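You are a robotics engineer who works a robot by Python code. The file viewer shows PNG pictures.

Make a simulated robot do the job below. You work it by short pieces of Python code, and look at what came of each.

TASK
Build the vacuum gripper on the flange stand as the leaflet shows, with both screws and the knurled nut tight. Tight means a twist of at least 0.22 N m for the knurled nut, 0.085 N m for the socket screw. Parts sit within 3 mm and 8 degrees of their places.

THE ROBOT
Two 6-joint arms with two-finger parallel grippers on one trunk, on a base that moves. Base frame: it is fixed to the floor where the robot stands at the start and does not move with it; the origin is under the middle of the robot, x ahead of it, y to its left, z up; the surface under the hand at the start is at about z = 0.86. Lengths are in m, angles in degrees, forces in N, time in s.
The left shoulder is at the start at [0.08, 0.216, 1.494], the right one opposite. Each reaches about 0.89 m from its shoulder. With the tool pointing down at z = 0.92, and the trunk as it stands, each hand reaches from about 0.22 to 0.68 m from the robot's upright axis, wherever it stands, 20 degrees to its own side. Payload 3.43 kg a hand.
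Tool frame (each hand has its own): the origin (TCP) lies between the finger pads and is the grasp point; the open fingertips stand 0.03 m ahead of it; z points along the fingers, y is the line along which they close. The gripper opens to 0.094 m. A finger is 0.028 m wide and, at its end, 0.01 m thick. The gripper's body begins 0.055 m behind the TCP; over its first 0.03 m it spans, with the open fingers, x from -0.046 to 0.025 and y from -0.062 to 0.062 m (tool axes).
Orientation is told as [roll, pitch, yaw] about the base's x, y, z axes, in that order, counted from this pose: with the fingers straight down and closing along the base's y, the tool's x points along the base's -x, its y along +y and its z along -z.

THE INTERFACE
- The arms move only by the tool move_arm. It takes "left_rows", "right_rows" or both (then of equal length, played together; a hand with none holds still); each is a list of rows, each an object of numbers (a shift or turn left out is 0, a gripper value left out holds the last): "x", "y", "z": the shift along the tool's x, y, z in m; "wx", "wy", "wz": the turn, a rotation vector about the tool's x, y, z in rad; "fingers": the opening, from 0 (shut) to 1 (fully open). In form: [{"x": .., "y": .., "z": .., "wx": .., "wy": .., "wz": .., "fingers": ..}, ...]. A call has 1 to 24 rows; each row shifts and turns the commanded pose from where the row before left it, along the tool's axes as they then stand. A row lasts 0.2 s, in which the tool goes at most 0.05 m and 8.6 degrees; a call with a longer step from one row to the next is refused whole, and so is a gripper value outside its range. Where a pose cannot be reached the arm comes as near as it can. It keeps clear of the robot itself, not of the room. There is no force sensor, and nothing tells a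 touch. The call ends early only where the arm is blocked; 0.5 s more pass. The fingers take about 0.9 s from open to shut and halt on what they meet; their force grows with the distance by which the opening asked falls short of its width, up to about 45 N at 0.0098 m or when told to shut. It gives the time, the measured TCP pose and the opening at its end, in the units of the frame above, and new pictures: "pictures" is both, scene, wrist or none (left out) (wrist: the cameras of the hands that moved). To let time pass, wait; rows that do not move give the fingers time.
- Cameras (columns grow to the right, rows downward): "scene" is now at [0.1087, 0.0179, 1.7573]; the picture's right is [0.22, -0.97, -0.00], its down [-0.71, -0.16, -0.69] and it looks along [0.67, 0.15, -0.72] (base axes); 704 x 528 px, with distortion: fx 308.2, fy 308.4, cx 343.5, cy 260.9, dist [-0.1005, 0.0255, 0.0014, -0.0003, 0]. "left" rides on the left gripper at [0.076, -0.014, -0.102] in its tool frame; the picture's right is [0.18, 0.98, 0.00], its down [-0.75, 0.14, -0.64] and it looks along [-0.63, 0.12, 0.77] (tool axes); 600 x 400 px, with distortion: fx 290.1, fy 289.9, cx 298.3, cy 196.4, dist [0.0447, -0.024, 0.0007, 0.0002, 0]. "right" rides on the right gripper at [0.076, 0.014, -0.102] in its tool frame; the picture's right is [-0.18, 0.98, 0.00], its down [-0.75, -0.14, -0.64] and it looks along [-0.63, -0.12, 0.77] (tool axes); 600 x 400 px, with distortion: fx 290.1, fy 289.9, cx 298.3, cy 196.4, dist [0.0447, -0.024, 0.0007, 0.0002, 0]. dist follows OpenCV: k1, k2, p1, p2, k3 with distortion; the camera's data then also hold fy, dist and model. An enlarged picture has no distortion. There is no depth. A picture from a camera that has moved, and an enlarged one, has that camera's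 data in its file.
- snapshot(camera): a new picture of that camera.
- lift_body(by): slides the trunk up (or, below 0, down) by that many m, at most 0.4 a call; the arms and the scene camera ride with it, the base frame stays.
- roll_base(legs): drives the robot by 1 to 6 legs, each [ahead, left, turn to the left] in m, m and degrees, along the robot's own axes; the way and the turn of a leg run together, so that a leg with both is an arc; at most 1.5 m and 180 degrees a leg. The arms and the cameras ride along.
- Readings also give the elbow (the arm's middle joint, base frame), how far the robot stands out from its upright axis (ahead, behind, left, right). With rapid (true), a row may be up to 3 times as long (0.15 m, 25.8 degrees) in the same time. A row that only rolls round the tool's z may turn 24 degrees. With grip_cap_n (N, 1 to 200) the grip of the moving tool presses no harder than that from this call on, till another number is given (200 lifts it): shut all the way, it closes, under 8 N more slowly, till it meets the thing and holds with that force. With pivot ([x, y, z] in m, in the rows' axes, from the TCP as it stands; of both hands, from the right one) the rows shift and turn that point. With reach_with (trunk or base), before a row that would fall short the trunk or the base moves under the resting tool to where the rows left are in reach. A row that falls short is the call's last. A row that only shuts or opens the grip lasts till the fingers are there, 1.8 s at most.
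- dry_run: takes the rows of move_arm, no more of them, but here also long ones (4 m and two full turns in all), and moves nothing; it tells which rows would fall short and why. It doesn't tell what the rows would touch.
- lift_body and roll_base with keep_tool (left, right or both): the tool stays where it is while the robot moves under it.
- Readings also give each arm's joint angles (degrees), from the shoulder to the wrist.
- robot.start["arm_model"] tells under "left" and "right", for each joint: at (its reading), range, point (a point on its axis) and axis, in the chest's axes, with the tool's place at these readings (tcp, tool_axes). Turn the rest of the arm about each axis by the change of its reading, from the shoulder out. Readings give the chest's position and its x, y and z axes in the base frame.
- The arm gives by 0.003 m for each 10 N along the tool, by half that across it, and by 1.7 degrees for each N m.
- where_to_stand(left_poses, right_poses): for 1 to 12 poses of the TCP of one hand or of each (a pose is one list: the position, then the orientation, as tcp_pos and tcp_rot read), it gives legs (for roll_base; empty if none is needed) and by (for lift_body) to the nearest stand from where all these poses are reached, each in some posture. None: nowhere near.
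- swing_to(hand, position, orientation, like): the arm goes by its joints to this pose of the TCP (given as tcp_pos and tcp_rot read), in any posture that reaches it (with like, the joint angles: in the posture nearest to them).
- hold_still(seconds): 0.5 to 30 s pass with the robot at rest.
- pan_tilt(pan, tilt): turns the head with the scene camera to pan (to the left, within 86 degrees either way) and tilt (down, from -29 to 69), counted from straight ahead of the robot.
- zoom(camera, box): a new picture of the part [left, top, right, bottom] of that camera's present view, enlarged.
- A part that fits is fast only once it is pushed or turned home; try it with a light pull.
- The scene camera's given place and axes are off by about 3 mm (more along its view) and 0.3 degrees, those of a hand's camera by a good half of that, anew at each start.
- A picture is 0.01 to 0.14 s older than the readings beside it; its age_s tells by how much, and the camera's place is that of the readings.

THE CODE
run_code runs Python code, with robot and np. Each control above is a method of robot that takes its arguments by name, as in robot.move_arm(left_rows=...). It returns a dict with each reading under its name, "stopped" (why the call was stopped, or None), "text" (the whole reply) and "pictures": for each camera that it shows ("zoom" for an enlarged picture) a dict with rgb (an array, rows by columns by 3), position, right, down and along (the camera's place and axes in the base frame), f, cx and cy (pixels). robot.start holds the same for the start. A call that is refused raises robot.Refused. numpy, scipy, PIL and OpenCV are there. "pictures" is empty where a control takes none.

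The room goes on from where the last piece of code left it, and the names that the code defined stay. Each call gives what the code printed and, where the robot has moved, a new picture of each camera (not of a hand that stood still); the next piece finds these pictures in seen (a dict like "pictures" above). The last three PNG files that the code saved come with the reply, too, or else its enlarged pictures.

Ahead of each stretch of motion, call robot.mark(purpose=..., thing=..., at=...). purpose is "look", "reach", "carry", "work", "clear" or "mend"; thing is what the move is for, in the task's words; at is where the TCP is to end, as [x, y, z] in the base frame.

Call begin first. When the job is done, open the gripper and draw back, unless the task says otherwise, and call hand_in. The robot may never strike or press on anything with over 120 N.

Request:
begin()

```text
The code runs in /workdir/runs/start0.
time: 0.0
left_tcp_pos: [0.57, 0.2769, 0.9998]
left_tcp_rot: [0.0, 0.0, 0.0]
left_finger_gap: 0.0941
left_joint angles: [7.0, 23.0, 0.0, 79.0, 0.0, -102.0, -7.0]
left_elbow: [0.2549, 0.2377, 1.1737]
right_tcp_pos: [0.6129, -0.2569, 1.1083]
right_tcp_rot: [0.0, 0.0, 0.1]
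right_finger_gap: 0.0936
right_joint angles: [4.5, 33.5, 0.0, 81.7, 0.0, -115.2, -4.5]
right_elbow: [0.312, -0.2358, 1.213]
trunk travel left (down, up): [-0.826, 0.014]
robot x, y, heading: [-0.0003, 0.0032, -0.2]
stands out: [0.659, 0.332, 0.338, 0.319]
chest position: [0.0003, -0.0013, 1.4933]
chest axes: [[1.0, 0.0, -0.0003], [0.0, 1.0, 0.0], [0.0003, 0.0, 1.0]]
head pan, tilt: [12.9, 46.3]
at 0 s; pictures: scene, right, left
```

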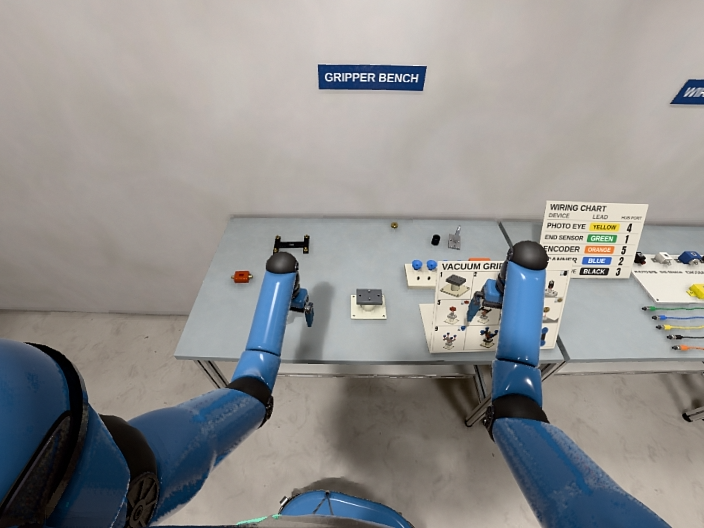

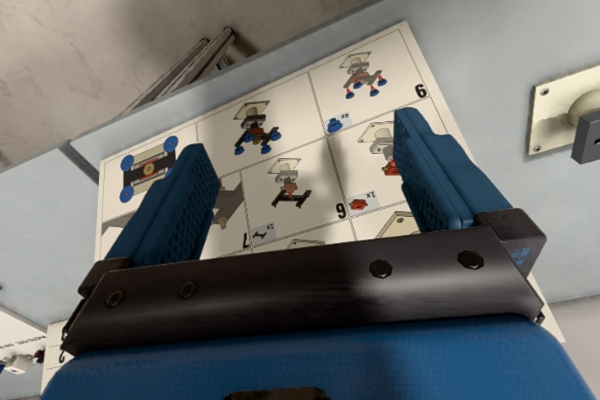

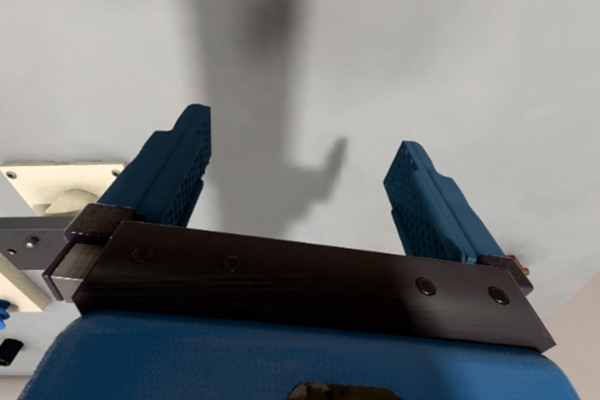

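```python
import numpy as np, cv2
from PIL import Image
print(robot.start.keys())
print(robot.start['arm_model'])
print({k:(v if k!='rgb' else v.shape) for k,v in robot.start['pictures']['scene'].items()})
z=robot.zoom(camera='scene', box=[410,245,580,365])
z=robot.zoom(camera='scene', box=[210,210,350,315])
z=robot.zoom(camera='scene', box=[340,210,500,330])
print({k:(v if k!='rgb' else v.shape) for k,v in z['pictures']['zoom'].items()})
```

```text
dict_keys(['stopped', 'text', 'time', 'left_tcp_pos', 'left_tcp_rot', 'left_finger_gap', 'left_joint angles', 'left_elbow', 'right_tcp_pos', 'right_tcp_rot', 'right_finger_gap', 'right_joint angles', 'right_elbow', 'trunk travel left (down, up)', 'robot x, y, heading', 'stands out', 'chest position', 'chest axes', 'head pan, tilt', 'pictures', 'arm_model'])
{'left': {'at': [7.02, 22.98, 0.0, 79.04, 0.0, -102.02, -7.02], 'range': [[-107.0, 107.0], [-66.0, 124.0], [0.0, 0.0], [2.0, 147.0], [-164.0, 164.0], [-115.0, 115.0], [-172.0, 172.0]], 'point': [[0.0795, 0.2156, 0.1021], [0.0796, 0.2156, 0.0002], [0.1217, 0.2208, -0.0999], [0.2539, 0.2371, -0.319], [0.3602, 0.2502, -0.334], [0.5698, 0.276, -0.2889], [0.5698, 0.276, -0.3589]], 'axis': [[-0.0003, 0.0, 1.0], [0.1222, -0.9925, 0.0], [0.0, 0.0, 0.0], [0.1222, -0.9925, 0.0], [-0.9707, -0.1195, -0.2085], [0.1222, -0.9925, 0.0], [-0.0003, -0.0001, 1.0]], 'slides': [False, False, False, False, False, False, False], 'tcp': [0.5699, 0.276, -0.4939], 'tool_axes': [[-1.0, 0.0, -0.0003], [0.0, 1.0, 0.0001], [0.0003, 0.0001, -1.0]]}, 'right': {'at': [4.47, 33.46, 0.0, 81.72, 0.0, -115.16, -4.47], 'range': [[-107.0, 107.0], [-66.0, 124.0], [0.0, 0.0], [2.0, 147.0], [-164.0, 164.0], [-115.0, 115.0], [-172.0, 172.0]], 'point': [[0.0795, -0.2156, 0.1021], [0.0796, -0.2156, 0.0002], [0.1394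, -0.2203, -0.0905], [0.3096, -0.2336, -0.2817], [0.417, -0.242, -0.2719], [0.6118, -0.2572, -0.18], [0.6119, -0.2572, -0.25]], 'axis': [[0.0003, 0.0, -1.0], [-0.0779, -0.997, 0.0], [0.0, 0.0, 0.0], [-0.0779, -0.997, 0.0], [0.9021, -0.0705, 0.4256], [-0.0779, -0.997, 0.0], [0.0005, -0.0001, -1.0]], 'slides': [False, False, False, False, False, False, False], 'tcp': [0.6119, -0.2572, -0.385], 'tool_axes': [[-1.0, 0.0, -0.0005], [0.0, 1.0, -0.0001], [0.0005, -0.0001, -1.0]]}}
{'position': array([0.1087, 0.0179, 1.7573]), 'right': array([ 2.238e-01, -9.746e-01, -1.000e-04]), 'down': array([-0.7052, -0.1619, -0.6903]), 'along': array([ 0.6728,  0.1546, -0.7235]), 'f': 308.2, 'cx': 343.5, 'cy': 260.9, 'fy': 308.4, 'dist': array([-0.1005,  0.0255,  0.0014, -0.0003,  0.    ]), 'model': 'radial', 'age_s': 0.101, 'rgb': (528, 704, 3)}
{'position': array([0.1087, 0.0179, 1.7573]), 'right': array([ 2.238e-01, -9.746e-01, -1.000e-04]), 'down': array([-0.7052, -0.1619, -0.6903]), 'along': array([ 0.6728,  0.1546, -0.7235]), 'f': 1309.4, 'cx': 16.5, 'cy': 222.9, 'age_s': 0.101, 'rgb': (525, 704, 3)}
at 0 s; pictures: 002_zoom.png, 003_zoom.png, 004_zoom.png
```

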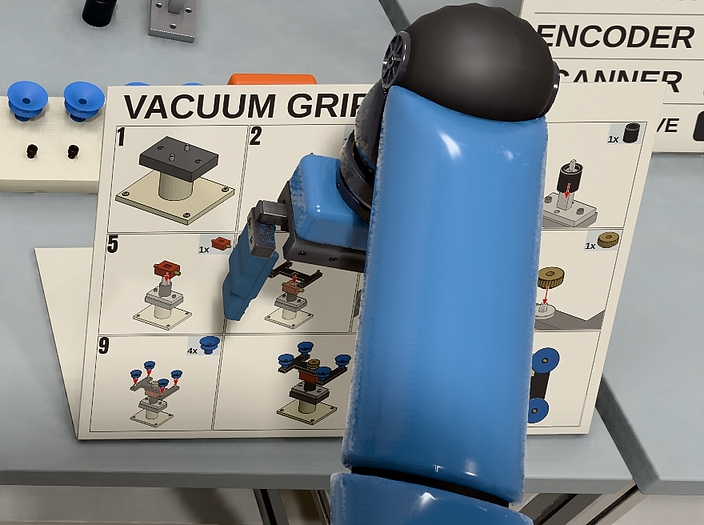

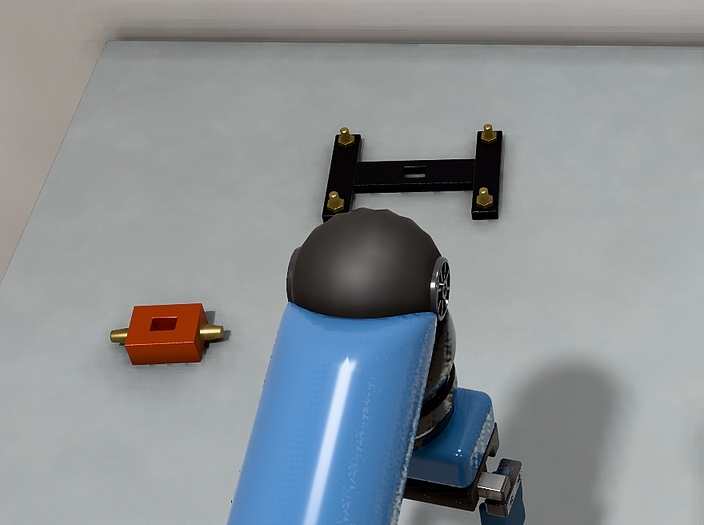

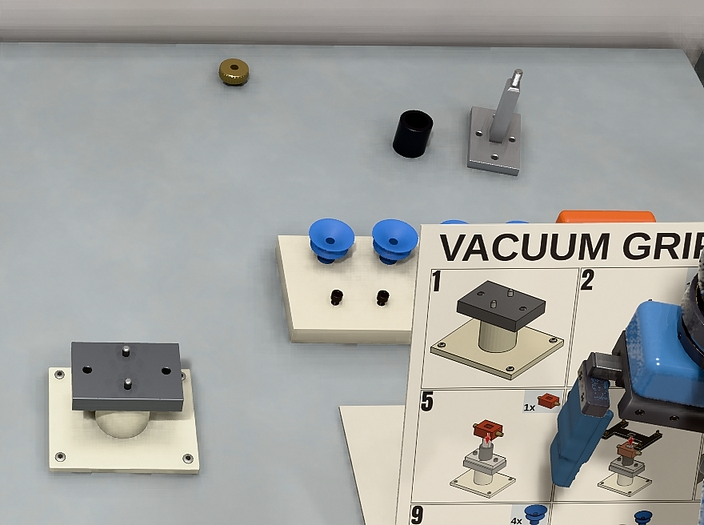

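```python
z=robot.zoom(camera='scene', box=[430,265,500,320])
z=robot.zoom(camera='scene', box=[425,300,510,360])
z=robot.zoom(camera='right', box=[90,10,450,260])
```

```text
at 0 s; pictures: 005_zoom.png, 006_zoom.png, 007_zoom.png
```

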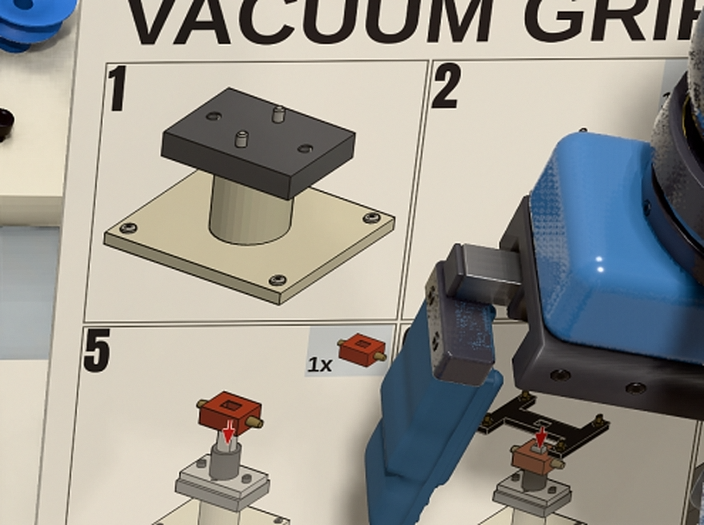

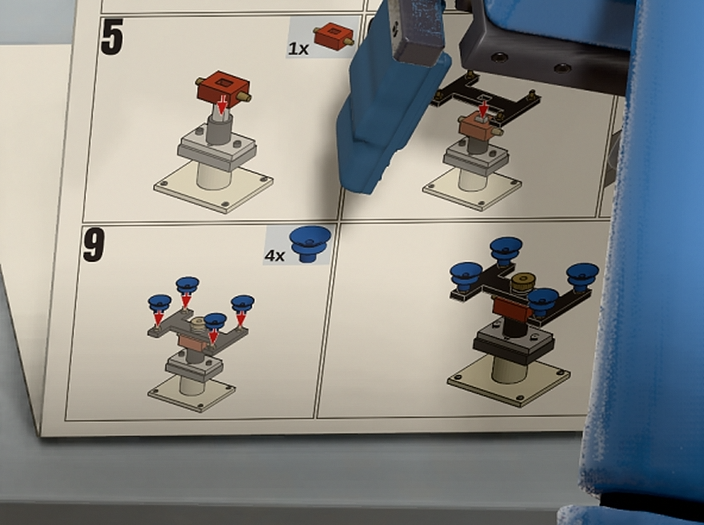

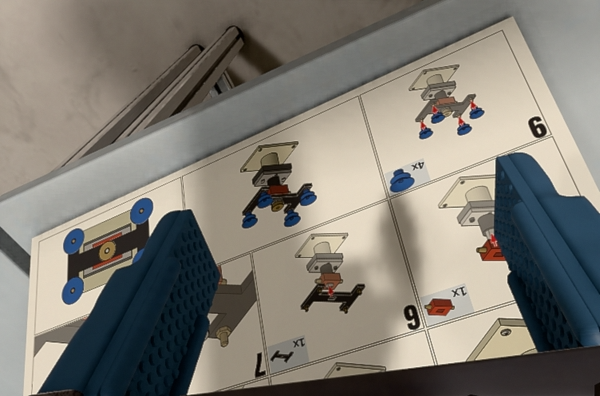

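```python
from scipy.spatial.transform import Rotation as Rot
np.set_printoptions(precision=4,suppress=True)
def ray(p,u,v):
    fy=p.get('fy',p['f'])
    if p.get('dist') is not None:
        K=np.array([[p['f'],0,p['cx']],[0,fy,p['cy']],[0,0,1.]])
        x,y=cv2.undistortPointsIter(np.array([[[u,v]]],float),K,np.array(p['dist'],float),None,None,(3,100,1e-10))[0,0]
    else:
        x=(u-p['cx'])/p['f'];y=(v-p['cy'])/fy
    d=np.array(p['along'])+x*np.array(p['right'])+y*np.array(p['down'])
    return np.array(p['position']),d/np.linalg.norm(d)
def onz(p,u,v,z):
    o,d=ray(p,u,v);return o+d*(z-o[2])/d[2]
def proj(p,P):
    P=np.atleast_2d(np.array(P,float))-np.array(p['position'])
    c=np.stack([P@p['right'],P@p['down'],P@p['along']],1)
    fy=p.get('fy',p['f'])
    K=np.array([[p['f'],0,p['cx']],[0,fy,p['cy']],[0,0,1.]])
    d=np.array(p['dist'],float) if p.get('dist') is not None else np.zeros(5)
    uv=cv2.projectPoints(c,np.zeros(3),np.zeros(3),K,d)[0][:,0]
    return uv if len(uv)>1 else uv[0]
def tri(obs):
    A=np.zeros((3,3));b=np.zeros(3);rs=[]
    for p,u,v in obs:
        o,d=ray(p,u,v);M=np.eye(3)-np.outer(d,d);A+=M;b+=M@o;rs.append((o,M))
    X=np.linalg.solve(A,b)
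    return X,[round(float(np.linalg.norm(M@(X-o))),4) for o,M in rs]
S0=robot.start['pictures']['scene']
for n,(u,v,z) in dict(post=(453,243,.87),spacer=(435,242,.87),nut=(394,226,.87),stand=(369,314,.865),standtop=(369,296,.93),red=(242,277,.87),H=(292,244,.87),cup1=(417,265,.91),cup2=(431,265,.91),scr=(418,279,.89),lbl=(430,352,.86),lbr=(555,349,.86),tableFL=(175,357,.86),tableBL=(230,216,.86),tbr=(500,220,.86),tfr=(566,360,.86)).items():
    print(n,onz(S0,u,v,z))
for z in (.9,.95,1.,1.05): print(z,onz(S0,437,262,z),onz(S0,572,261,z))
R0=robot.start['pictures']['right']
print(tri([(S0,430,352),(R0,404,21)]),tri([(S0,555,349),(R0,100,160)]))
```

```text
post [ 1.1418 -0.2249  0.87  ]
spacer [ 1.1301 -0.1483  0.87  ]
nut [1.1952 0.0352 0.87  ]
stand [0.7118 0.0663 0.865 ]
standtop [0.7388 0.075  0.93  ]
red [0.7641 0.5674 0.87  ]
H [0.9812 0.441  0.87  ]
cup1 [ 0.938  -0.0762  0.91  ]
cup2 [ 0.95   -0.1285  0.91  ]
scr [ 0.8868 -0.0865  0.89  ]
lbl [ 0.6151 -0.1479  0.86  ]
lbr [ 0.7092 -0.56    0.86  ]
tableFL [0.4102 0.6394 0.86  ]
tableBL [1.1105 0.8026 0.86  ]
tbr [ 1.3727 -0.4562  0.86  ]
tfr [ 0.6748 -0.5882  0.86  ]
0.9 [ 0.9813 -0.1527  0.9   ] [ 1.1144 -0.7029  0.9   ]
0.95 [ 0.9304 -0.1428  0.95  ] [ 1.0557 -0.6609  0.95  ]
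1.0 [ 0.8795 -0.1328  1.    ] [ 0.9971 -0.6189  1.    ]
1.05 [ 0.8286 -0.1229  1.05  ] [ 0.9384 -0.5768  1.05  ]
(array([ 0.6104, -0.1469,  0.8671]), [0.0007, 0.0007]) (array([ 0.7072, -0.5581,  0.862 ]), [0.0007, 0.0007])
at 0 s; pictures: none, as the robot has not moved
```

```python
TH=np.radians(12.8)
A_=np.array([np.cos(TH),np.sin(TH),0]);L_=np.array([-np.sin(TH),np.cos(TH),0])
def T(a,l,z): return a*A_+l*L_+np.array([0,0,z])
def toT(P): P=np.array(P);return np.array([P@A_,P@L_,P[2]])
for n,P in dict(post=T(1.063,-.473,.92),nut=T(1.173,-.231,.89),cup=T(.9,-.44,.92),H=T(1.055,.212,.89),stand=T(.709,-.093,1.0)).items():
    for h in ('left','right'):
        try:
            r=robot.where_to_stand(**{h+'_poses':[list(map(float,P))+[0,0,12.8]]})
            print(n,h,r['text'] if isinstance(r,dict) else r)
        except Exception as e: print(n,h,e)
for z in (0.1,0.2,0.3,0.4): print(z,onz(S0,345,490,z),onz(S0,280,510,z),onz(S0,412,520,z))
z=robot.zoom(camera='scene', box=[200,330,560,528])
```

```text
post left legs: [[0.45, -0.3, 0.0], [0.0, 0.0, -60.0]]
by: -0.1
post right legs: [[0.45, -0.3, 0.0], [0.0, 0.0, 60.0]]
by: -0.1
nut left legs: [[0.45, -0.3, 0.0], [0.0, 0.0, -30.0]]
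by: -0.2
nut right legs: [[0.375, -0.075, 0.0], [0.0, 0.0, 60.0]]
by: -0.3
cup left legs: [[0.45, -0.3, 0.0]]
by: -0.1
cup right legs: [[0.45, -0.15, 0.0]]
by: -0.1
H left legs: [[0.375, 0.075, 0.0], [0.0, 0.0, -15.0]]
by: -0.2
H right legs: [[0.3, 0.225, 0.0], [0.0, 0.0, 60.0]]
by: -0.2
stand left legs: [[0.225, 0.0, 0.0]]
by: 0.0
stand right legs: [[0.225, 0.075, 0.0]]
by: 0.0
0.1 [0.2707 0.0481 0.1   ] [0.1316 0.3064 0.1   ] [ 0.2236 -0.2569  0.1   ]
0.2 [0.2609 0.0463 0.2   ] [0.1302 0.289  0.2   ] [ 0.2167 -0.2404  0.2   ]
0.3 [0.2512 0.0445 0.3   ] [0.1289 0.2716 0.3   ] [ 0.2097 -0.2238  0.3   ]
0.4 [0.2414 0.0426 0.4   ] [0.1275 0.2541 0.4   ] [ 0.2028 -0.2072  0.4   ]
at 0 s; pictures: scene, 018_zoom.png
```

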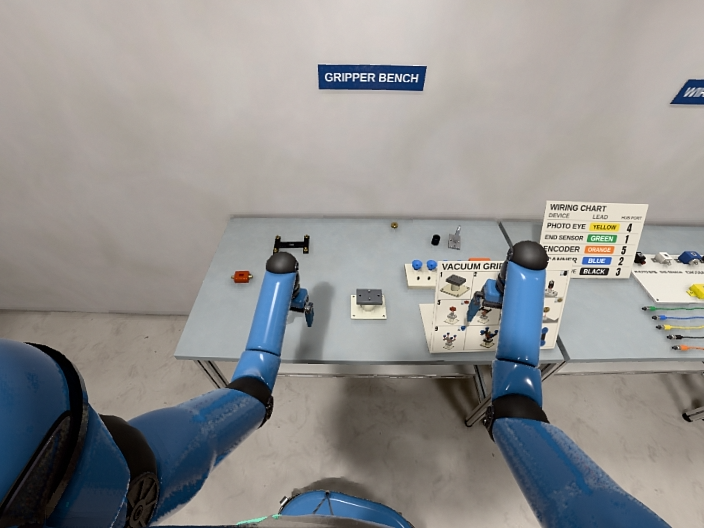

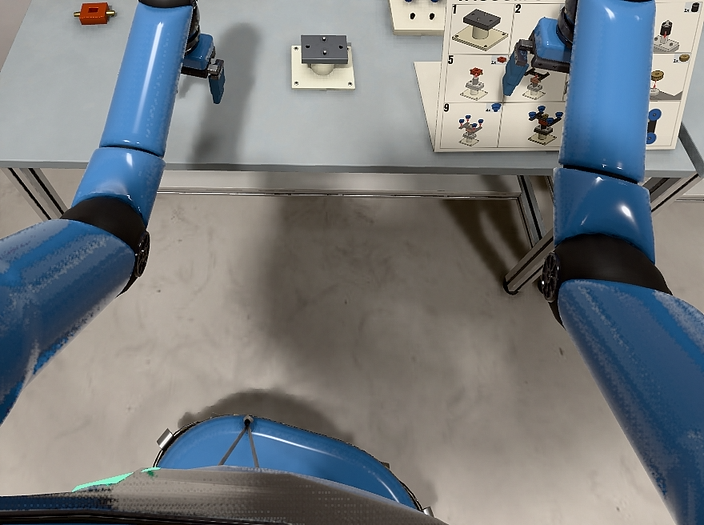

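```python
AM=robot.start['arm_model']
R_DOWN=np.array([[-1,0,0],[0,1,0],[0,0,-1.]])
def rpy2R(rpy): return Rot.from_euler('xyz',rpy,degrees=True).as_matrix()@R_DOWN
def R2rpy(R): return Rot.from_matrix(R@R_DOWN.T).as_euler('xyz',degrees=True)
def fk(h,q):
    m=AM[h];R=np.eye(3);t=np.zeros(3);pts=[]
    for i in range(7):
        p=np.array(m['point'][i]);ax=np.array(m['axis'][i]);pts.append(R@p+t)
        if np.linalg.norm(ax)<.5: continue
        Ri=Rot.from_rotvec(ax/np.linalg.norm(ax)*np.radians(q[i]-m['at'][i])).as_matrix()
        t=t+R@(p-Ri@p);R=R@Ri
    return R@np.array(m['tcp'])+t,R@np.array(m['tool_axes']).T,np.array(pts)
from scipy.optimize import least_squares
def ik(h,P,R,chest,q0=None):
    cp,cR=chest
    Pc=cR.T@(np.array(P)-cp);Rc=cR.T@R
    m=AM[h];idx=[0,1,3,4,5,6]
    q=np.array(m['at'] if q0 is None else q0,float)
    lo=np.array([m['range'][i][0] for i in idx]);hi=np.array([m['range'][i][1] for i in idx])
    def f(x):
        qq=q.copy();qq[idx]=x;p,r,_=fk(h,qq)
        return np.r_[p-Pc,0.2*Rot.from_matrix(r@Rc.T).as_rotvec()]
    s=least_squares(f,np.clip(q[idx],lo+.01,hi-.01),bounds=(lo,hi),x_scale=30)
    q[idx]=s.x;_,_,pts=fk(h,q)
    return q,np.linalg.norm(s.fun),pts@cR.T+cp
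ST=dict(robot.start)
def upd(r):
    for k,v in r.items():
        if k not in('pictures',): ST[k]=v
    return r
def chest(): return np.array(ST['chest position']),np.array(ST['chest axes']).T
def chest_at(a,l,hd,z=1.4933): return T(a,l,z),Rot.from_euler('z',12.8+hd,degrees=True).as_matrix()
im=S0['rgb'].copy()
for P,c in (([0.62,-0.02,1.2],(255,0,0)),([0.60,0.04,1.2],(0,255,0))):
    q,e,pts=ik('right',P,rpy2R([0,0,12.8]),chest());print(q,e,pts[[1,3,5]])
    ch=np.vstack([pts[[1,3,5]],P])
    for i in range(3):
        for s in np.linspace(0,1,10):
            X=ch[i]*(1-s)+ch[i+1]*s;uv=proj(S0,X);d=(X-S0['position'])@S0['along']
            cv2.circle(im,tuple(int(x) for x in uv),int(308*.05/d),c,1)
Image.fromarray(im).save('o.png')
```

```text
[ -20.0226   45.1025    0.       74.5902    0.0076 -115.        7.2254] 0.029292663596938655 [[ 0.0799 -0.2169  1.4935]
 [ 0.3456 -0.1201  1.2638]
 [ 0.622  -0.0193  1.389 ]]
[ -26.2781   46.3092    0.       72.6141    0.0074 -115.       13.4807] 0.025868541880549 [[ 0.0799 -0.2169  1.4935]
 [ 0.3377 -0.0896  1.2699]
 [ 0.603   0.0414  1.391 ]]
at 0 s; pictures: o.png
```

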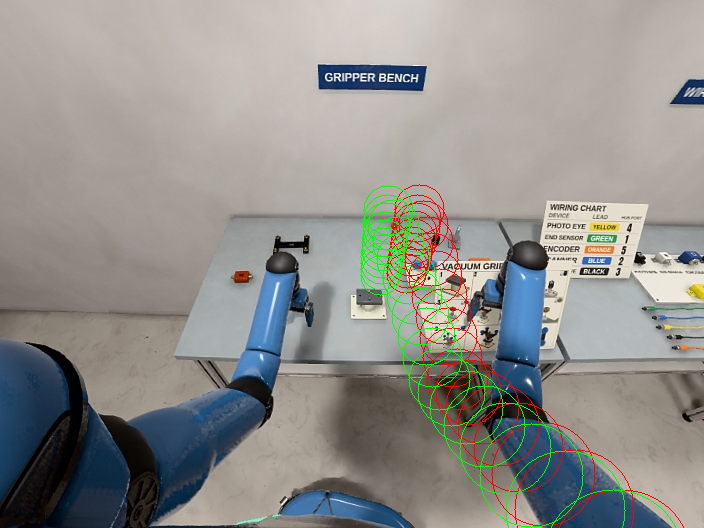

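```python
from scipy.spatial.transform import Slerp
CMD={h:[np.array(ST[h+'_tcp_pos'],float),rpy2R(ST[h+'_tcp_rot'])] for h in('left','right')}
def meas(h): return np.array(ST[h+'_tcp_pos'],float),rpy2R(ST[h+'_tcp_rot'])
def sync(h): CMD[h]=list(meas(h))
def RT(yaw=0,pitch=0,roll=0):
    "orientation told in the bench frame: tilt first, then yaw"
    return rpy2R([roll,pitch,12.8+yaw])
def plan(h,wps,v=0.04,w=7.5,start=None):
    "wps: list of dict(p,R,f,v,n); straight pieces; returns poses"
    p,R=start if start is not None else CMD[h];out=[]
    for wp in wps:
        p1=np.array(wp.get('p',p),float);R1=wp.get('R',R)
        rv=Rot.from_matrix(R.T@R1).as_rotvec() if 'rv' not in wp else np.radians(np.array(wp['rv'],float))
        n=wp.get('n') or max(1,int(np.ceil(np.linalg.norm(p1-p)/wp.get('v',v)-1e-6)),int(np.ceil(np.degrees(np.linalg.norm(rv))/wp.get('w',w)-1e-6)))
        for i in range(1,n+1):
            s=i/n
            out.append((p+(p1-p)*s,R@Rot.from_rotvec(rv*s).as_matrix(),wp.get('f')))
        p,R=out[-1][:2]
    return out
def torows(h,poses,start=None):
    p,R=start if start is not None else CMD[h];rows=[]
    for p1,R1,f in poses:
        d=R.T@(p1-p);rv=Rot.from_matrix(R.T@R1).as_rotvec()
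        row=dict(x=d[0],y=d[1],z=d[2],wx=rv[0],wy=rv[1],wz=rv[2]);row={k:float(x) for k,x in row.items()}
        if f is not None: row['fingers']=float(np.clip(f,0,1))
        rows.append(row);p,R=p1,R1
    return rows
def rep(h):
    p,R=meas(h)
    print(h,'t',ST['time'],'T',toT(p),'rot',ST[h+'_tcp_rot'],'gap',ST[h+'_finger_gap'],'err mm',np.round(1000*toT(p-CMD[h][0]),1),'deg',np.round(np.degrees(Rot.from_matrix(R@CMD[h][1].T).as_rotvec()),1),'q',ST[h+'_joint angles'],'chest z',ST['chest position'][2],'STOP' if ST['stopped'] else '',ST['stopped'] or '')
def play(quiet=False,pictures=None,kw={},**hp):
    n=max(len(v) for v in hp.values())
    for h in hp:
        hp[h]=list(hp[h])+[(hp[h][-1][0],hp[h][-1][1],None)]*(n-len(hp[h]))
    for i in range(0,n,24):
        args={h+'_rows':torows(h,hp[h][i:i+24]) for h in hp}
        if pictures and i+24>=n: args['pictures']=pictures
        r=upd(robot.move_arm(**args,**kw))
        for h in hp: CMD[h]=list(hp[h][i:i+24][-1][:2])
        if r['stopped']:
            print('STOPPED',r['text']);break
    if not quiet:
        for h in hp: rep(h)
    return r
def go(h,wps,v=0.04,w=7.5,pictures=None,quiet=False,**kw):
    return play(quiet=quiet,pictures=pictures,kw=kw,**{h:plan(h,wps,v,w)})
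def dry(h,wps,v=0.04,w=7.5):
    r=robot.dry_run(**{h+'_rows':torows(h,plan(h,wps,v,w))[:24]});print(r['text'])
def mark(purpose,thing,at): robot.mark(purpose=purpose,thing=thing,at=[float(x) for x in at])
W=[dict(p=[0.63,-0.03,1.21],R=RT(0,-20))]
dry('right',W)
mark('look','leaflet',W[0]['p'])
r=go('right',W)
print(r['text'])
z1=robot.zoom(camera='scene', box=[425,250,580,360])
```

```text
every row is in reach
right t 2.0 T [ 0.6065 -0.169   1.2096] rot [0.1, -20.1, 12.4] gap 0.0936 err mm [-1.2 -0.1 -0.4] deg [ 0.1 -0.1 -0.4] q [-19.4, 36.1, 0.0, 94.7, -2.4, -110.8, 5.7] chest z 1.4933  
time: 2.0
left_tcp_pos: [0.5702, 0.2771, 0.9994]
left_tcp_rot: [0.0, 0.0, 0.0]
left_finger_gap: 0.0941
left_joint angles: [7.0, 23.0, 0.0, 78.9, 0.0, -101.9, -7.0]
left_elbow: [0.2532, 0.2401, 1.1742]
right_tcp_pos: [0.6289, -0.0304, 1.2096]
right_tcp_rot: [0.1, -20.1, 12.4]
right_finger_gap: 0.0936
right_joint angles: [-19.4, 36.1, 0.0, 94.7, -2.4, -110.8, 5.7]
right_elbow: [0.3056, -0.1349, 1.2234]
right joints allow a turn about the tool's z of: [160.0, -170.0]
trunk travel left (down, up): [-0.826, 0.014]
robot x, y, heading: [-0.0003, 0.0033, -0.2]
stands out: [0.662, 0.332, 0.338, 0.305]
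chest position: [0.0003, -0.001, 1.4933]
chest axes: [[1.0, 0.0, -0.0003], [0.0, 1.0, -0.0001], [0.0003, 0.0001, 1.0]]
head pan, tilt: [12.9, 46.3]
at 2 s; pictures: scene, right, 022_zoom.png
```

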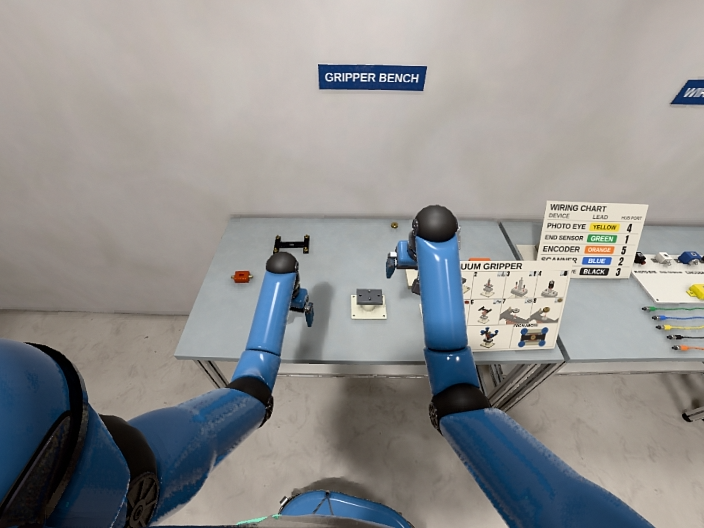

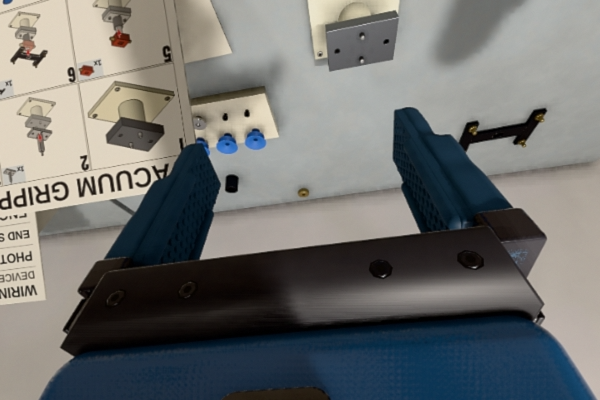

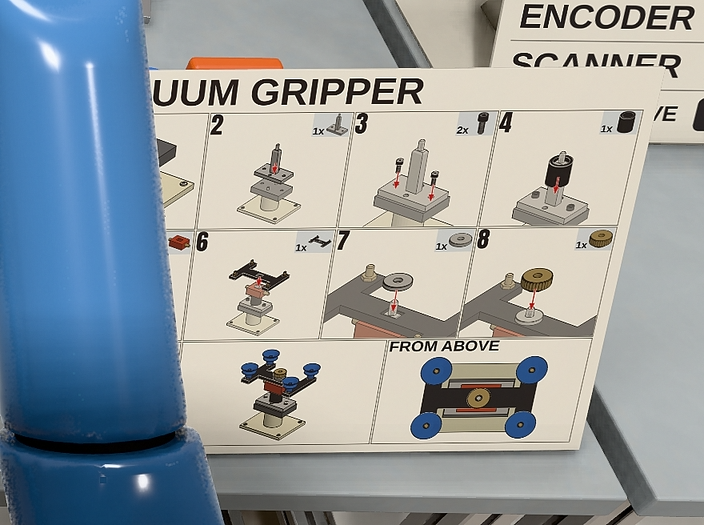

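```python
S1=seen['scene'];R1=seen['right']
z=robot.zoom(camera='scene', box=[468,270,538,302])
z=robot.zoom(camera='scene', box=[495,295,570,352])
z=robot.zoom(camera='right', box=[170,70,290,210])
```

```text
at 2 s; pictures: 024_zoom.png, 025_zoom.png, 026_zoom.png
```

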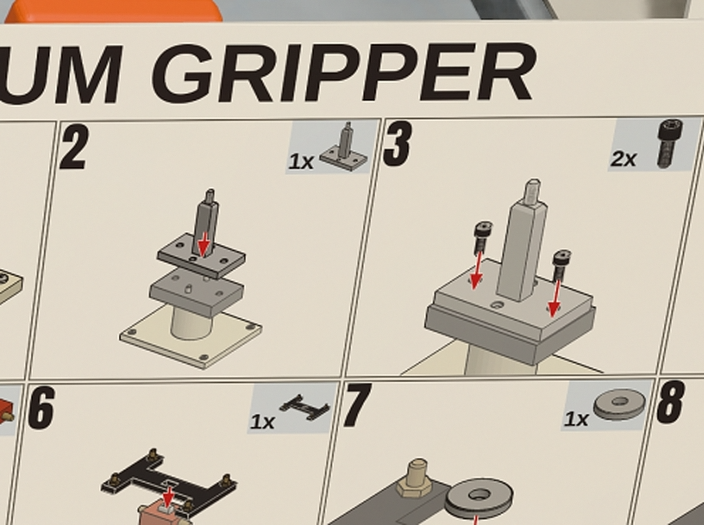

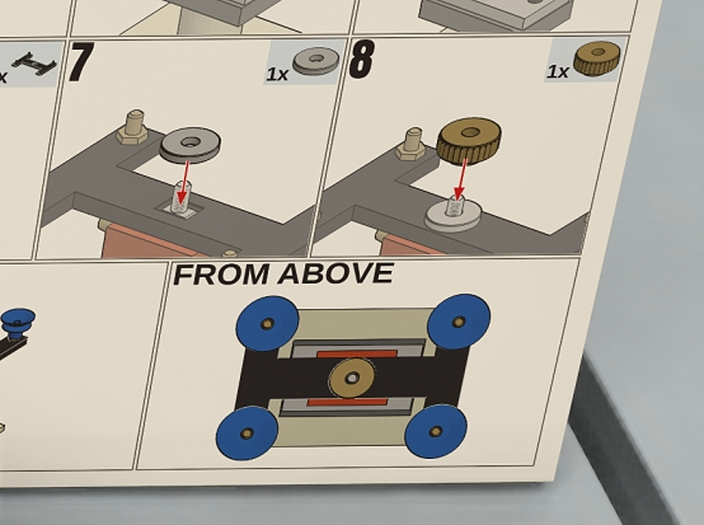

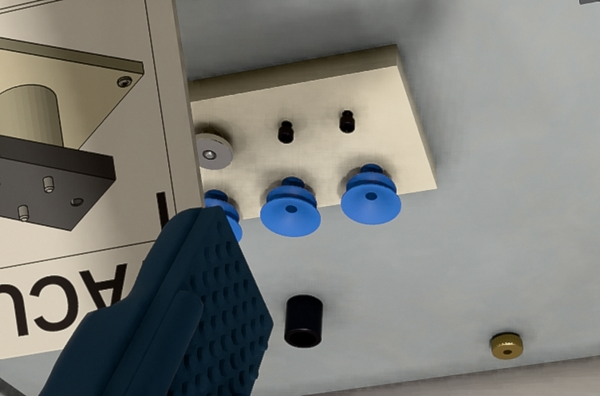

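```python
zs_r=robot.zoom(camera='right', box=[295,0,415,80])['pictures']['zoom']
zs_s=robot.zoom(camera='scene', box=[340,280,400,325])['pictures']['zoom']
zH_r=robot.zoom(camera='right', box=[450,90,560,165])['pictures']['zoom']
```

```text
at 2 s; pictures: 027_zoom.png, 028_zoom.png, 029_zoom.png
```

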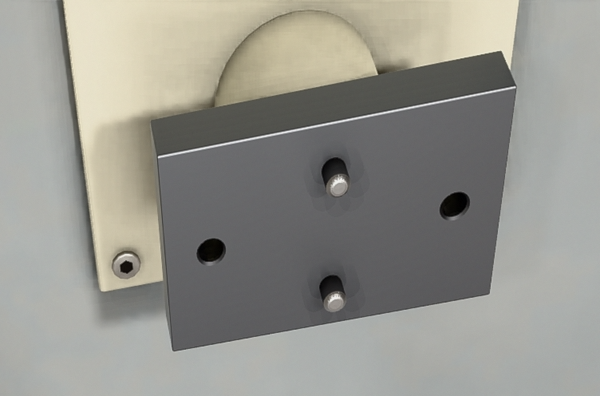

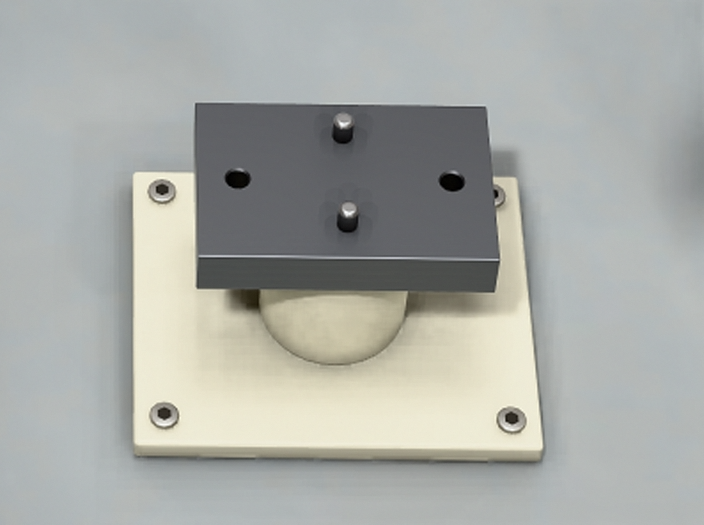

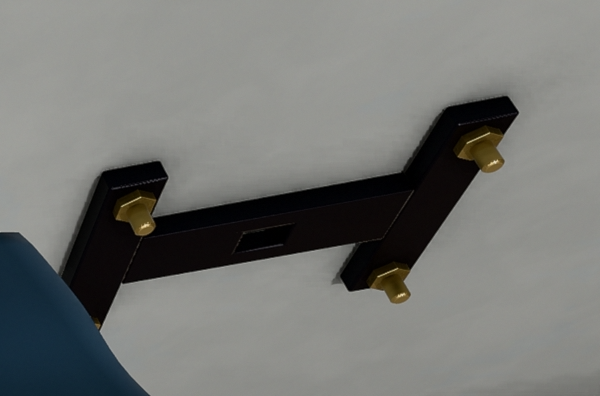

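```python
pr=dict(hl=((237,178),(455,206)),hr=((452,181),(211,251)),pf=((344,120),(334,301)),pn=((348,208),(337,186)),fl=((195,103),(490,293)),fr=((486,107),(172,351)),nr=((499,260),(158,157)),nl=((197,257),(516,87)),bs=((497,195),(126,265)))
for k,(a,b) in pr.items():
    X,e=tri([(zs_s,*a),(zs_r,*b)]);print(k,toT(X),e)
zt_r=robot.zoom(camera='right', box=[180,80,285,160])['pictures']['zoom']
zH_s=robot.zoom(camera='scene', box=[262,225,322,270])['pictures']['zoom']
zred_s=robot.zoom(camera='scene', box=[218,258,266,294])['pictures']['zoom']
```

```text
hl [ 0.7413 -0.0611  0.9296] [0.0011, 0.0011]
hr [ 0.7406 -0.1235  0.9288] [0.0008, 0.0008]
pf [ 0.7572 -0.0927  0.9362] [0.0008, 0.0008]
pn [ 0.7259 -0.0921  0.9352] [0.0007, 0.0007]
fl [ 0.7685 -0.0497  0.9302] [0.0011, 0.0011]
fr [ 0.7693 -0.136   0.9273] [0.0009, 0.0009]
nr [ 0.7136 -0.1348  0.9274] [0.0008, 0.0008]
nl [ 0.7143 -0.0486  0.9283] [0.0013, 0.0013]
bs [ 0.7767 -0.1446  0.8746] [0.001, 0.001]
at 2 s; pictures: 030_zoom.png, 031_zoom.png, 032_zoom.png
```

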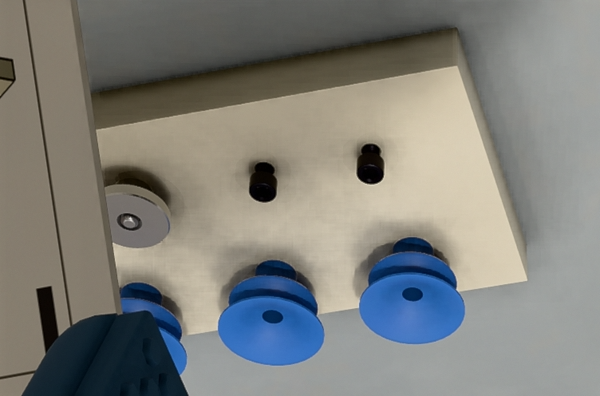

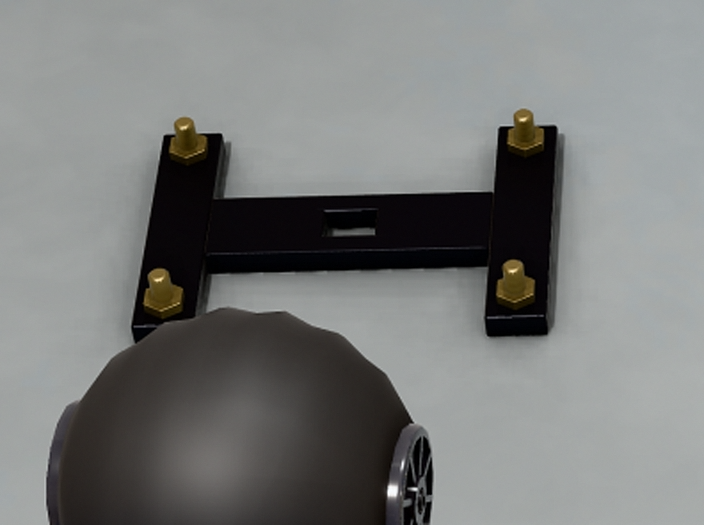

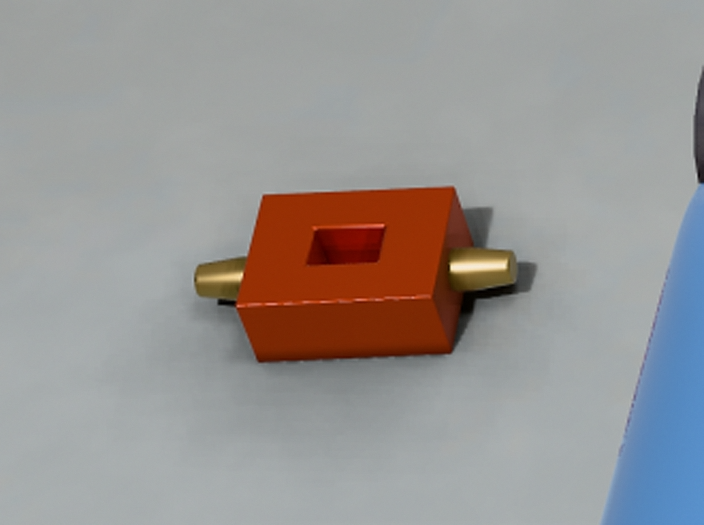

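```python
zl_r=robot.zoom(camera='right', box=[0,0,330,220])['pictures']['zoom']
zl_s=robot.zoom(camera='scene', box=[420,250,580,370])['pictures']['zoom']
zarm=robot.zoom(camera='scene', box=[210,235,350,435])['pictures']['zoom']
```

```text
at 2 s; pictures: 033_zoom.png, 034_zoom.png, 035_zoom.png
```

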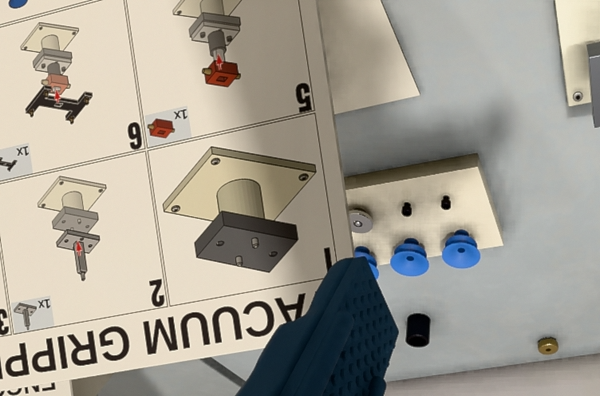

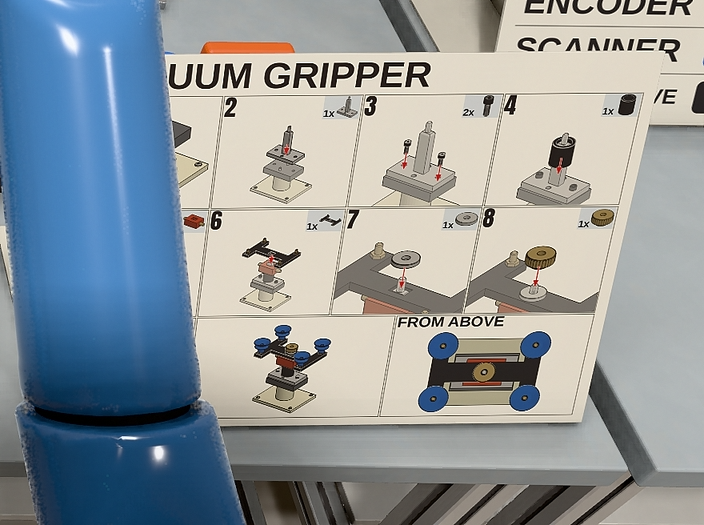

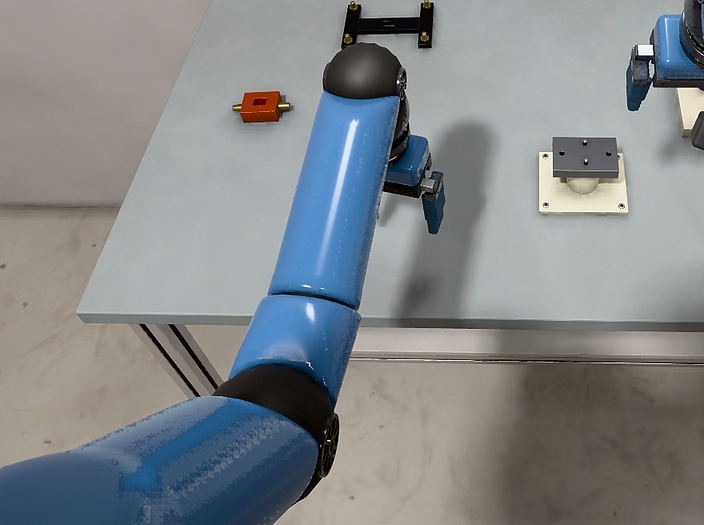

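```python
pts=[]
for a,b in (((222,94),(168,305)),((208,208),(146,150)),((362,94),(11,335))):
    X,e=tri([(zl_s,*a),(zl_r,*b)]);print(toT(X),e);pts.append(X)
pts+= [np.array([0.6104,-0.1469,0.8671]),np.array([0.7072,-0.5581,0.862])]
pts=np.array(pts);c=pts.mean(0);n=np.linalg.svd(pts-c)[2][2];print(toT(n),(pts-c)@n)
def onplane(p,u,v,c,n):
    o,d=ray(p,u,v);return o+d*((c-o)@n)/(d@n)
print('TL',toT(onplane(S0,436.6,261.8,c,n)),'TR',toT(onplane(zl_s,662,51,c,n)),'BR',toT(onplane(zl_s,581,423,c,n)),'top',toT(onplane(zl_r,230,354,c,n)),'left',toT(onplane(zl_r,348,250,c,n)))
zz=z['pictures'] if False else None
Z3=dict(position=S0['position'],right=S0['right'],down=S0['down'],along=S0['along'],f=1309.4,cx=16.5,cy=222.9)
for k,(a,b) in dict(s1=((337,294),(371,175)),s2=((383,294),(263,192)),c1=((331,241),(412,294)),c2=((393,242),(272,317)),trNL=((291,330),(458,66)),trFL=((276,236),(527,280))).items():
    X,e=tri([(Z3,*a),(zt_r,*b)]);print(k,toT(X),e)
print('washer',toT(onz(zt_r,129,221,0.9)))
for k,(a,b) in dict(sl=((415,118),(419,340)),nut=((234,67),(548,349))).items():
    X,e=tri([(Z3,*a),(zl_r,*b)]);print(k,toT(X),e)
for k,(a,b) in dict(nr=((513,267),(145,226)),nl=((159,275),(492,162)),fl=((184,123),(401,296))).items():
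    X,e=tri([(zH_s,*a),(zH_r,*b)]);print('H',k,toT(X),e)
for u,v in ((472,107),(521,114),(519,168),(468,160),(479,132),(512,139),(494,156)): print('post',toT(onz(Z3,u,v,.87)))
print('post tip',[toT(onz(Z3,517,71,z)) for z in (.94,.96,.98)])
print('drv',[(toT(onz(Z3,558,213,z)),toT(onz(Z3,655,213,z))) for z in (.9,.95,1.0)])
# forearm radius
for (u1,u2,v,zz) in ((318,394,120,1.2),(273,362,280,1.17),(262,359,310,1.165)):
    print(np.linalg.norm(onz(zarm,u1,v,zz)-onz(zarm,u2,v+8,zz))/2)
```

```text
[ 0.6947 -0.3825  1.1021] [0.0012, 0.0012]
[ 0.6506 -0.3819  1.0284] [0.0, 0.0]
[ 0.6944 -0.4811  1.1034] [0.0007, 0.0007]
[-0.8765 -0.0126  0.4812] [-0.0016  0.0016  0.0006 -0.0002 -0.0002]
TL [ 0.7063 -0.2691  1.1294] TR [ 0.7126 -0.6884  1.13  ] BR [ 0.5666 -0.6979  0.8637] top [ 0.7078 -0.3489  1.1301] left [ 0.6862 -0.2756  1.0927]
s1 [ 0.8127 -0.2695  0.9364] [0.0006, 0.0006]
s2 [ 0.8301 -0.3144  0.916 ] [0.0003, 0.0003]
c1 [ 0.8933 -0.2817  0.9139] [0.0007, 0.0007]
c2 [ 0.8845 -0.3327  0.9217] [0.0006, 0.0006]
trNL [ 0.8835 -0.2611  0.8044] [0.0014, 0.0014]
trFL [ 0.9342 -0.2453  0.878 ] [0.0021, 0.0021]
washer [ 0.846  -0.3726  0.9   ]
sl [ 1.0838 -0.4017  0.8877] [0.0016, 0.0016]
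nut [ 1.1829 -0.2353  0.8725] [0.0021, 0.0021]
H nr [1.0198 0.1504 0.8833] [0.0017, 0.0017]
H nl [1.0161 0.2751 0.8828] [0.0017, 0.0017]
H fl [1.096  0.2779 0.8838] [0.0021, 0.0021]
post [ 1.1215 -0.4701  0.87  ]
post [ 1.1108 -0.5174  0.87  ]
post [ 1.0317 -0.4946  0.87  ]
post [ 1.0429 -0.4475  0.87  ]
post [ 1.0836 -0.4681  0.87  ]
post [ 1.0734 -0.4985  0.87  ]
post [ 1.0487 -0.4744  0.87  ]
post tip [array([ 1.0945, -0.4897,  0.94  ]), array([ 1.0704, -0.4779,  0.96  ]), array([ 1.0464, -0.4661,  0.98  ])]
drv [(array([ 0.9415, -0.4981,  0.9   ]), array([ 0.9417, -0.5865,  0.9   ])), (array([ 0.893 , -0.4695,  0.95  ]), array([ 0.8932, -0.5527,  0.95  ])), (array([ 0.8445, -0.4408,  1.    ]), array([ 0.8447, -0.5189,  1.    ]))]
0.03626257308982298
0.03756437735470527
0.04002998478505689
at 2 s; pictures: none, as the robot has not moved
```

```python
L1,L2=0.3641,0.3197
LP0=np.array([0.562,-0.278,0.862]);LU=np.array([0.005,-0.42,0]);LV=np.array([0.146,0.008,0.268])
def dleaf(X):
    X=np.atleast_2d(X)-LP0
    s=np.clip(X@LU/(LU@LU),0,1);t=np.clip(X@LV/(LV@LV),0,1)
    return np.linalg.norm(X-s[:,None]*LU-t[:,None]*LV,axis=1)
def armgeo(h,base,Wr):
    a0,l0,hd,zc=base;sg=1 if h=='left' else -1;c,s=np.cos(np.radians(hd)),np.sin(np.radians(hd))
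    S=np.array([a0+.0796*c-sg*.2156*s,l0+.0796*s+sg*.2156*c,zc])
    D=Wr-S;d=np.hypot(D[0],D[1]);r=np.linalg.norm(D)
    if r>L1+L2-.004 or r<.21: return None
    al=np.arctan2(d,-D[2])-np.arccos((L1**2+r*r-L2**2)/(2*L1*r))
    u=np.array([D[0]/d,D[1]/d,0]);E=S+L1*(np.sin(al)*u-np.cos(al)*np.array([0,0,1]))
    fa=np.degrees(np.arctan2((Wr-E)@u,-(Wr-E)[2]))
    yaw=np.degrees(np.arctan2(u[1],u[0]))-hd
    return S,E,fa,yaw,d,r
ss=np.linspace(0,1,14)[:,None]
def clear(h,base,P):
    Wr=np.array(P)+[0,0,.205];g=armgeo(h,base,Wr)
    if g is None: return -1
    S,E,fa,yaw,d,r=g
    if fa>114: return -.5
    if -yaw*(1 if h=='left' else -1)>65 or abs(yaw)>100: return -.4
    return min(dleaf(S+ss*(E-S)).min()-.055,dleaf(E+ss*(Wr-E)).min()-.042)
IT=dict(post=[(1.077,-.483,.94)],sleeve=[(1.075,-.398,.895)],nut=[(1.18,-.234,.892)],scr=[(.85,-.281,.915),(.85,-.329,.915)],wash=[(.85,-.375,.92)],cups=[(.9,-.283,.925),(.9,-.338,.925),(.9,-.393,.925),(.9,-.448,.925)],drv=[(.87,-.5,.98)],fl=[(.741,-.092,1.09),(.741,-.092,.96)],red=[(.871,.384,.895)],H=[(1.057,.213,.893)])
import itertools
def search(req,amax=.41,top=4,zs=(1.505,1.45,1.4,1.35,1.3),hds=range(-60,61,15)):
    res=[]
    for b in itertools.product(np.arange(.15,amax+.001,.026),np.arange(-.5,.5,.04),hds,zs):
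        m=1
        for h,k in req:
            for P in IT[k]:
                m=min(m,clear(h,b,P))
                if m<-.05:break
            if m<-.05:break
        if m>-.05: res.append((round(m,3),tuple(np.round(b,3))))
    res.sort(reverse=True);print(req,len(res));[print('   ',x[0],np.array(x[1])) for x in res[:top]]
for req in ([('right','scr'),('right','fl')],[('right','scr'),('right','drv'),('right','fl')],[('left','scr'),('left','fl')],[('left','scr'),('left','drv'),('left','fl')],[('right','cups'),('right','fl')],[('left','cups'),('left','fl')],[('right','wash'),('right','fl')],[('left','wash'),('left','fl')]):
    search(req)
```

```text
[('right', 'scr'), ('right', 'fl')] 614
    0.034 [ 0.41   0.06  45.     1.505]
    0.026 [ 0.384  0.06  45.     1.505]
    0.023 [ 0.41   0.02  45.     1.505]
    0.022 [ 0.41   0.1   30.     1.505]
[('right', 'scr'), ('right', 'drv'), ('right', 'fl')] 531
    0.022 [ 0.41   0.1   30.     1.505]
    0.011 [ 0.41   0.06  30.     1.505]
    0.007 [  0.28   -0.14  -15.      1.505]
    0.006 [  0.28   -0.1   -15.      1.505]
[('left', 'scr'), ('left', 'fl')] 78
    0.048 [  0.41   -0.02  -60.      1.505]
    0.041 [  0.41   -0.06  -60.      1.505]
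    0.04 [  0.41   -0.1   -45.      1.505]
    0.035 [  0.384  -0.06  -60.      1.505]
[('left', 'scr'), ('left', 'drv'), ('left', 'fl')] 55
    0.048 [  0.41   -0.02  -60.      1.505]
    0.041 [  0.41   -0.06  -60.      1.505]
    0.04 [  0.41   -0.1   -45.      1.505]
    0.035 [  0.384  -0.06  -60.      1.505]
[('right', 'cups'), ('right', 'fl')] 440
    0.03 [ 0.384  0.06  45.     1.505]
    0.029 [  0.384  -0.14  -30.      1.505]
    0.025 [ 0.41   0.1   30.     1.505]
    0.023 [ 0.176 -0.18  30.     1.505]
[('left', 'cups'), ('left', 'fl')] 41
    0.06 [  0.41   -0.02  -60.      1.505]
    0.049 [  0.41   -0.1   -45.      1.505]
    0.044 [  0.41   -0.06  -60.      1.505]
    0.04 [  0.384  -0.06  -60.      1.505]
[('right', 'wash'), ('right', 'fl')] 636
    0.02 [  0.28   -0.02  -15.      1.505]
    0.017 [ 0.228 -0.02   0.     1.505]
    0.015 [  0.358   0.02  -30.      1.505]
    0.014 [  0.332  -0.1   -30.      1.505]
[('left', 'wash'), ('left', 'fl')] 71
    0.035 [  0.41   -0.02  -60.      1.505]
    0.027 [  0.41   -0.06  -60.      1.505]
    0.025 [  0.41   -0.1   -45.      1.505]
    0.019 [ 0.358 -0.42  30.     1.505]
at 2 s; pictures: none, as the robot has not moved
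```

```python
import re
for h,P in (('left',T(1.25,0.1,.95)),('left',T(1.3,0.1,.95)),('left',T(1.35,0.1,.95)),('left',T(1.27,-0.1,.92)),('right',T(1.27,-0.1,.92)),('right',T(1.3,0.2,.92)),('left',T(1.18,-.234,.892)),('right',T(1.18,-.234,.892))):
    r=robot.where_to_stand(**{h+'_poses':[list(map(float,P))+[0,0,12.8]]})
    lg=r.get('legs');print(h,toT(P),lg,r.get('by'),toT([lg[0][0],lg[0][1],0]) if lg else None)
r=robot.where_to_stand(left_poses=[list(map(float,T(1.13,0.1,.95)))+[0,0,12.8]],right_poses=[list(map(float,T(1.13,-.3,.95)))+[0,0,12.8]]);print(r['text'])
r=robot.where_to_stand(left_poses=[list(map(float,T(1.17,0.1,.95)))+[0,0,12.8]],right_poses=[list(map(float,T(1.17,-.3,.95)))+[0,0,12.8]]);print(r['text'])
r=robot.where_to_stand(left_poses=[list(map(float,T(1.2,0.1,.95)))+[0,0,12.8]],right_poses=[list(map(float,T(1.2,-.3,.95)))+[0,0,12.8]]);print(r['text'])
print([toT(onz(S0,345,516,z)) for z in (1.3,1.4,1.5,1.6)])
```

```text
left [1.25 0.1  0.95] None None None
left [1.3  0.1  0.95] None None None
left [1.35 0.1  0.95] None None None
left [ 1.27 -0.1   0.92] None None None
right [ 1.27 -0.1   0.92] None None None
right [1.3  0.2  0.92] [[0.675, 1.05, 0.0], [0.0, 0.0, 15.0]] -0.2 [0.8909 0.8744 0.    ]
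left [ 1.18  -0.234  0.892] [[0.45, -0.3, 0.0], [0.0, 0.0, -30.0]] -0.2 [ 0.3724 -0.3922  0.    ]
right [ 1.18  -0.234  0.892] [[0.375, -0.075, 0.0], [0.0, 0.0, 60.0]] -0.3 [ 0.3491 -0.1562  0.    ]
legs: None
by: None
legs: None
by: None
legs: None
by: None
[array([ 0.1287, -0.0084,  1.3   ]), array([ 0.1246, -0.008 ,  1.4   ]), array([ 0.1205, -0.0076,  1.5   ]), array([ 0.1164, -0.0072,  1.6   ])]
at 2 s; pictures: scene
```

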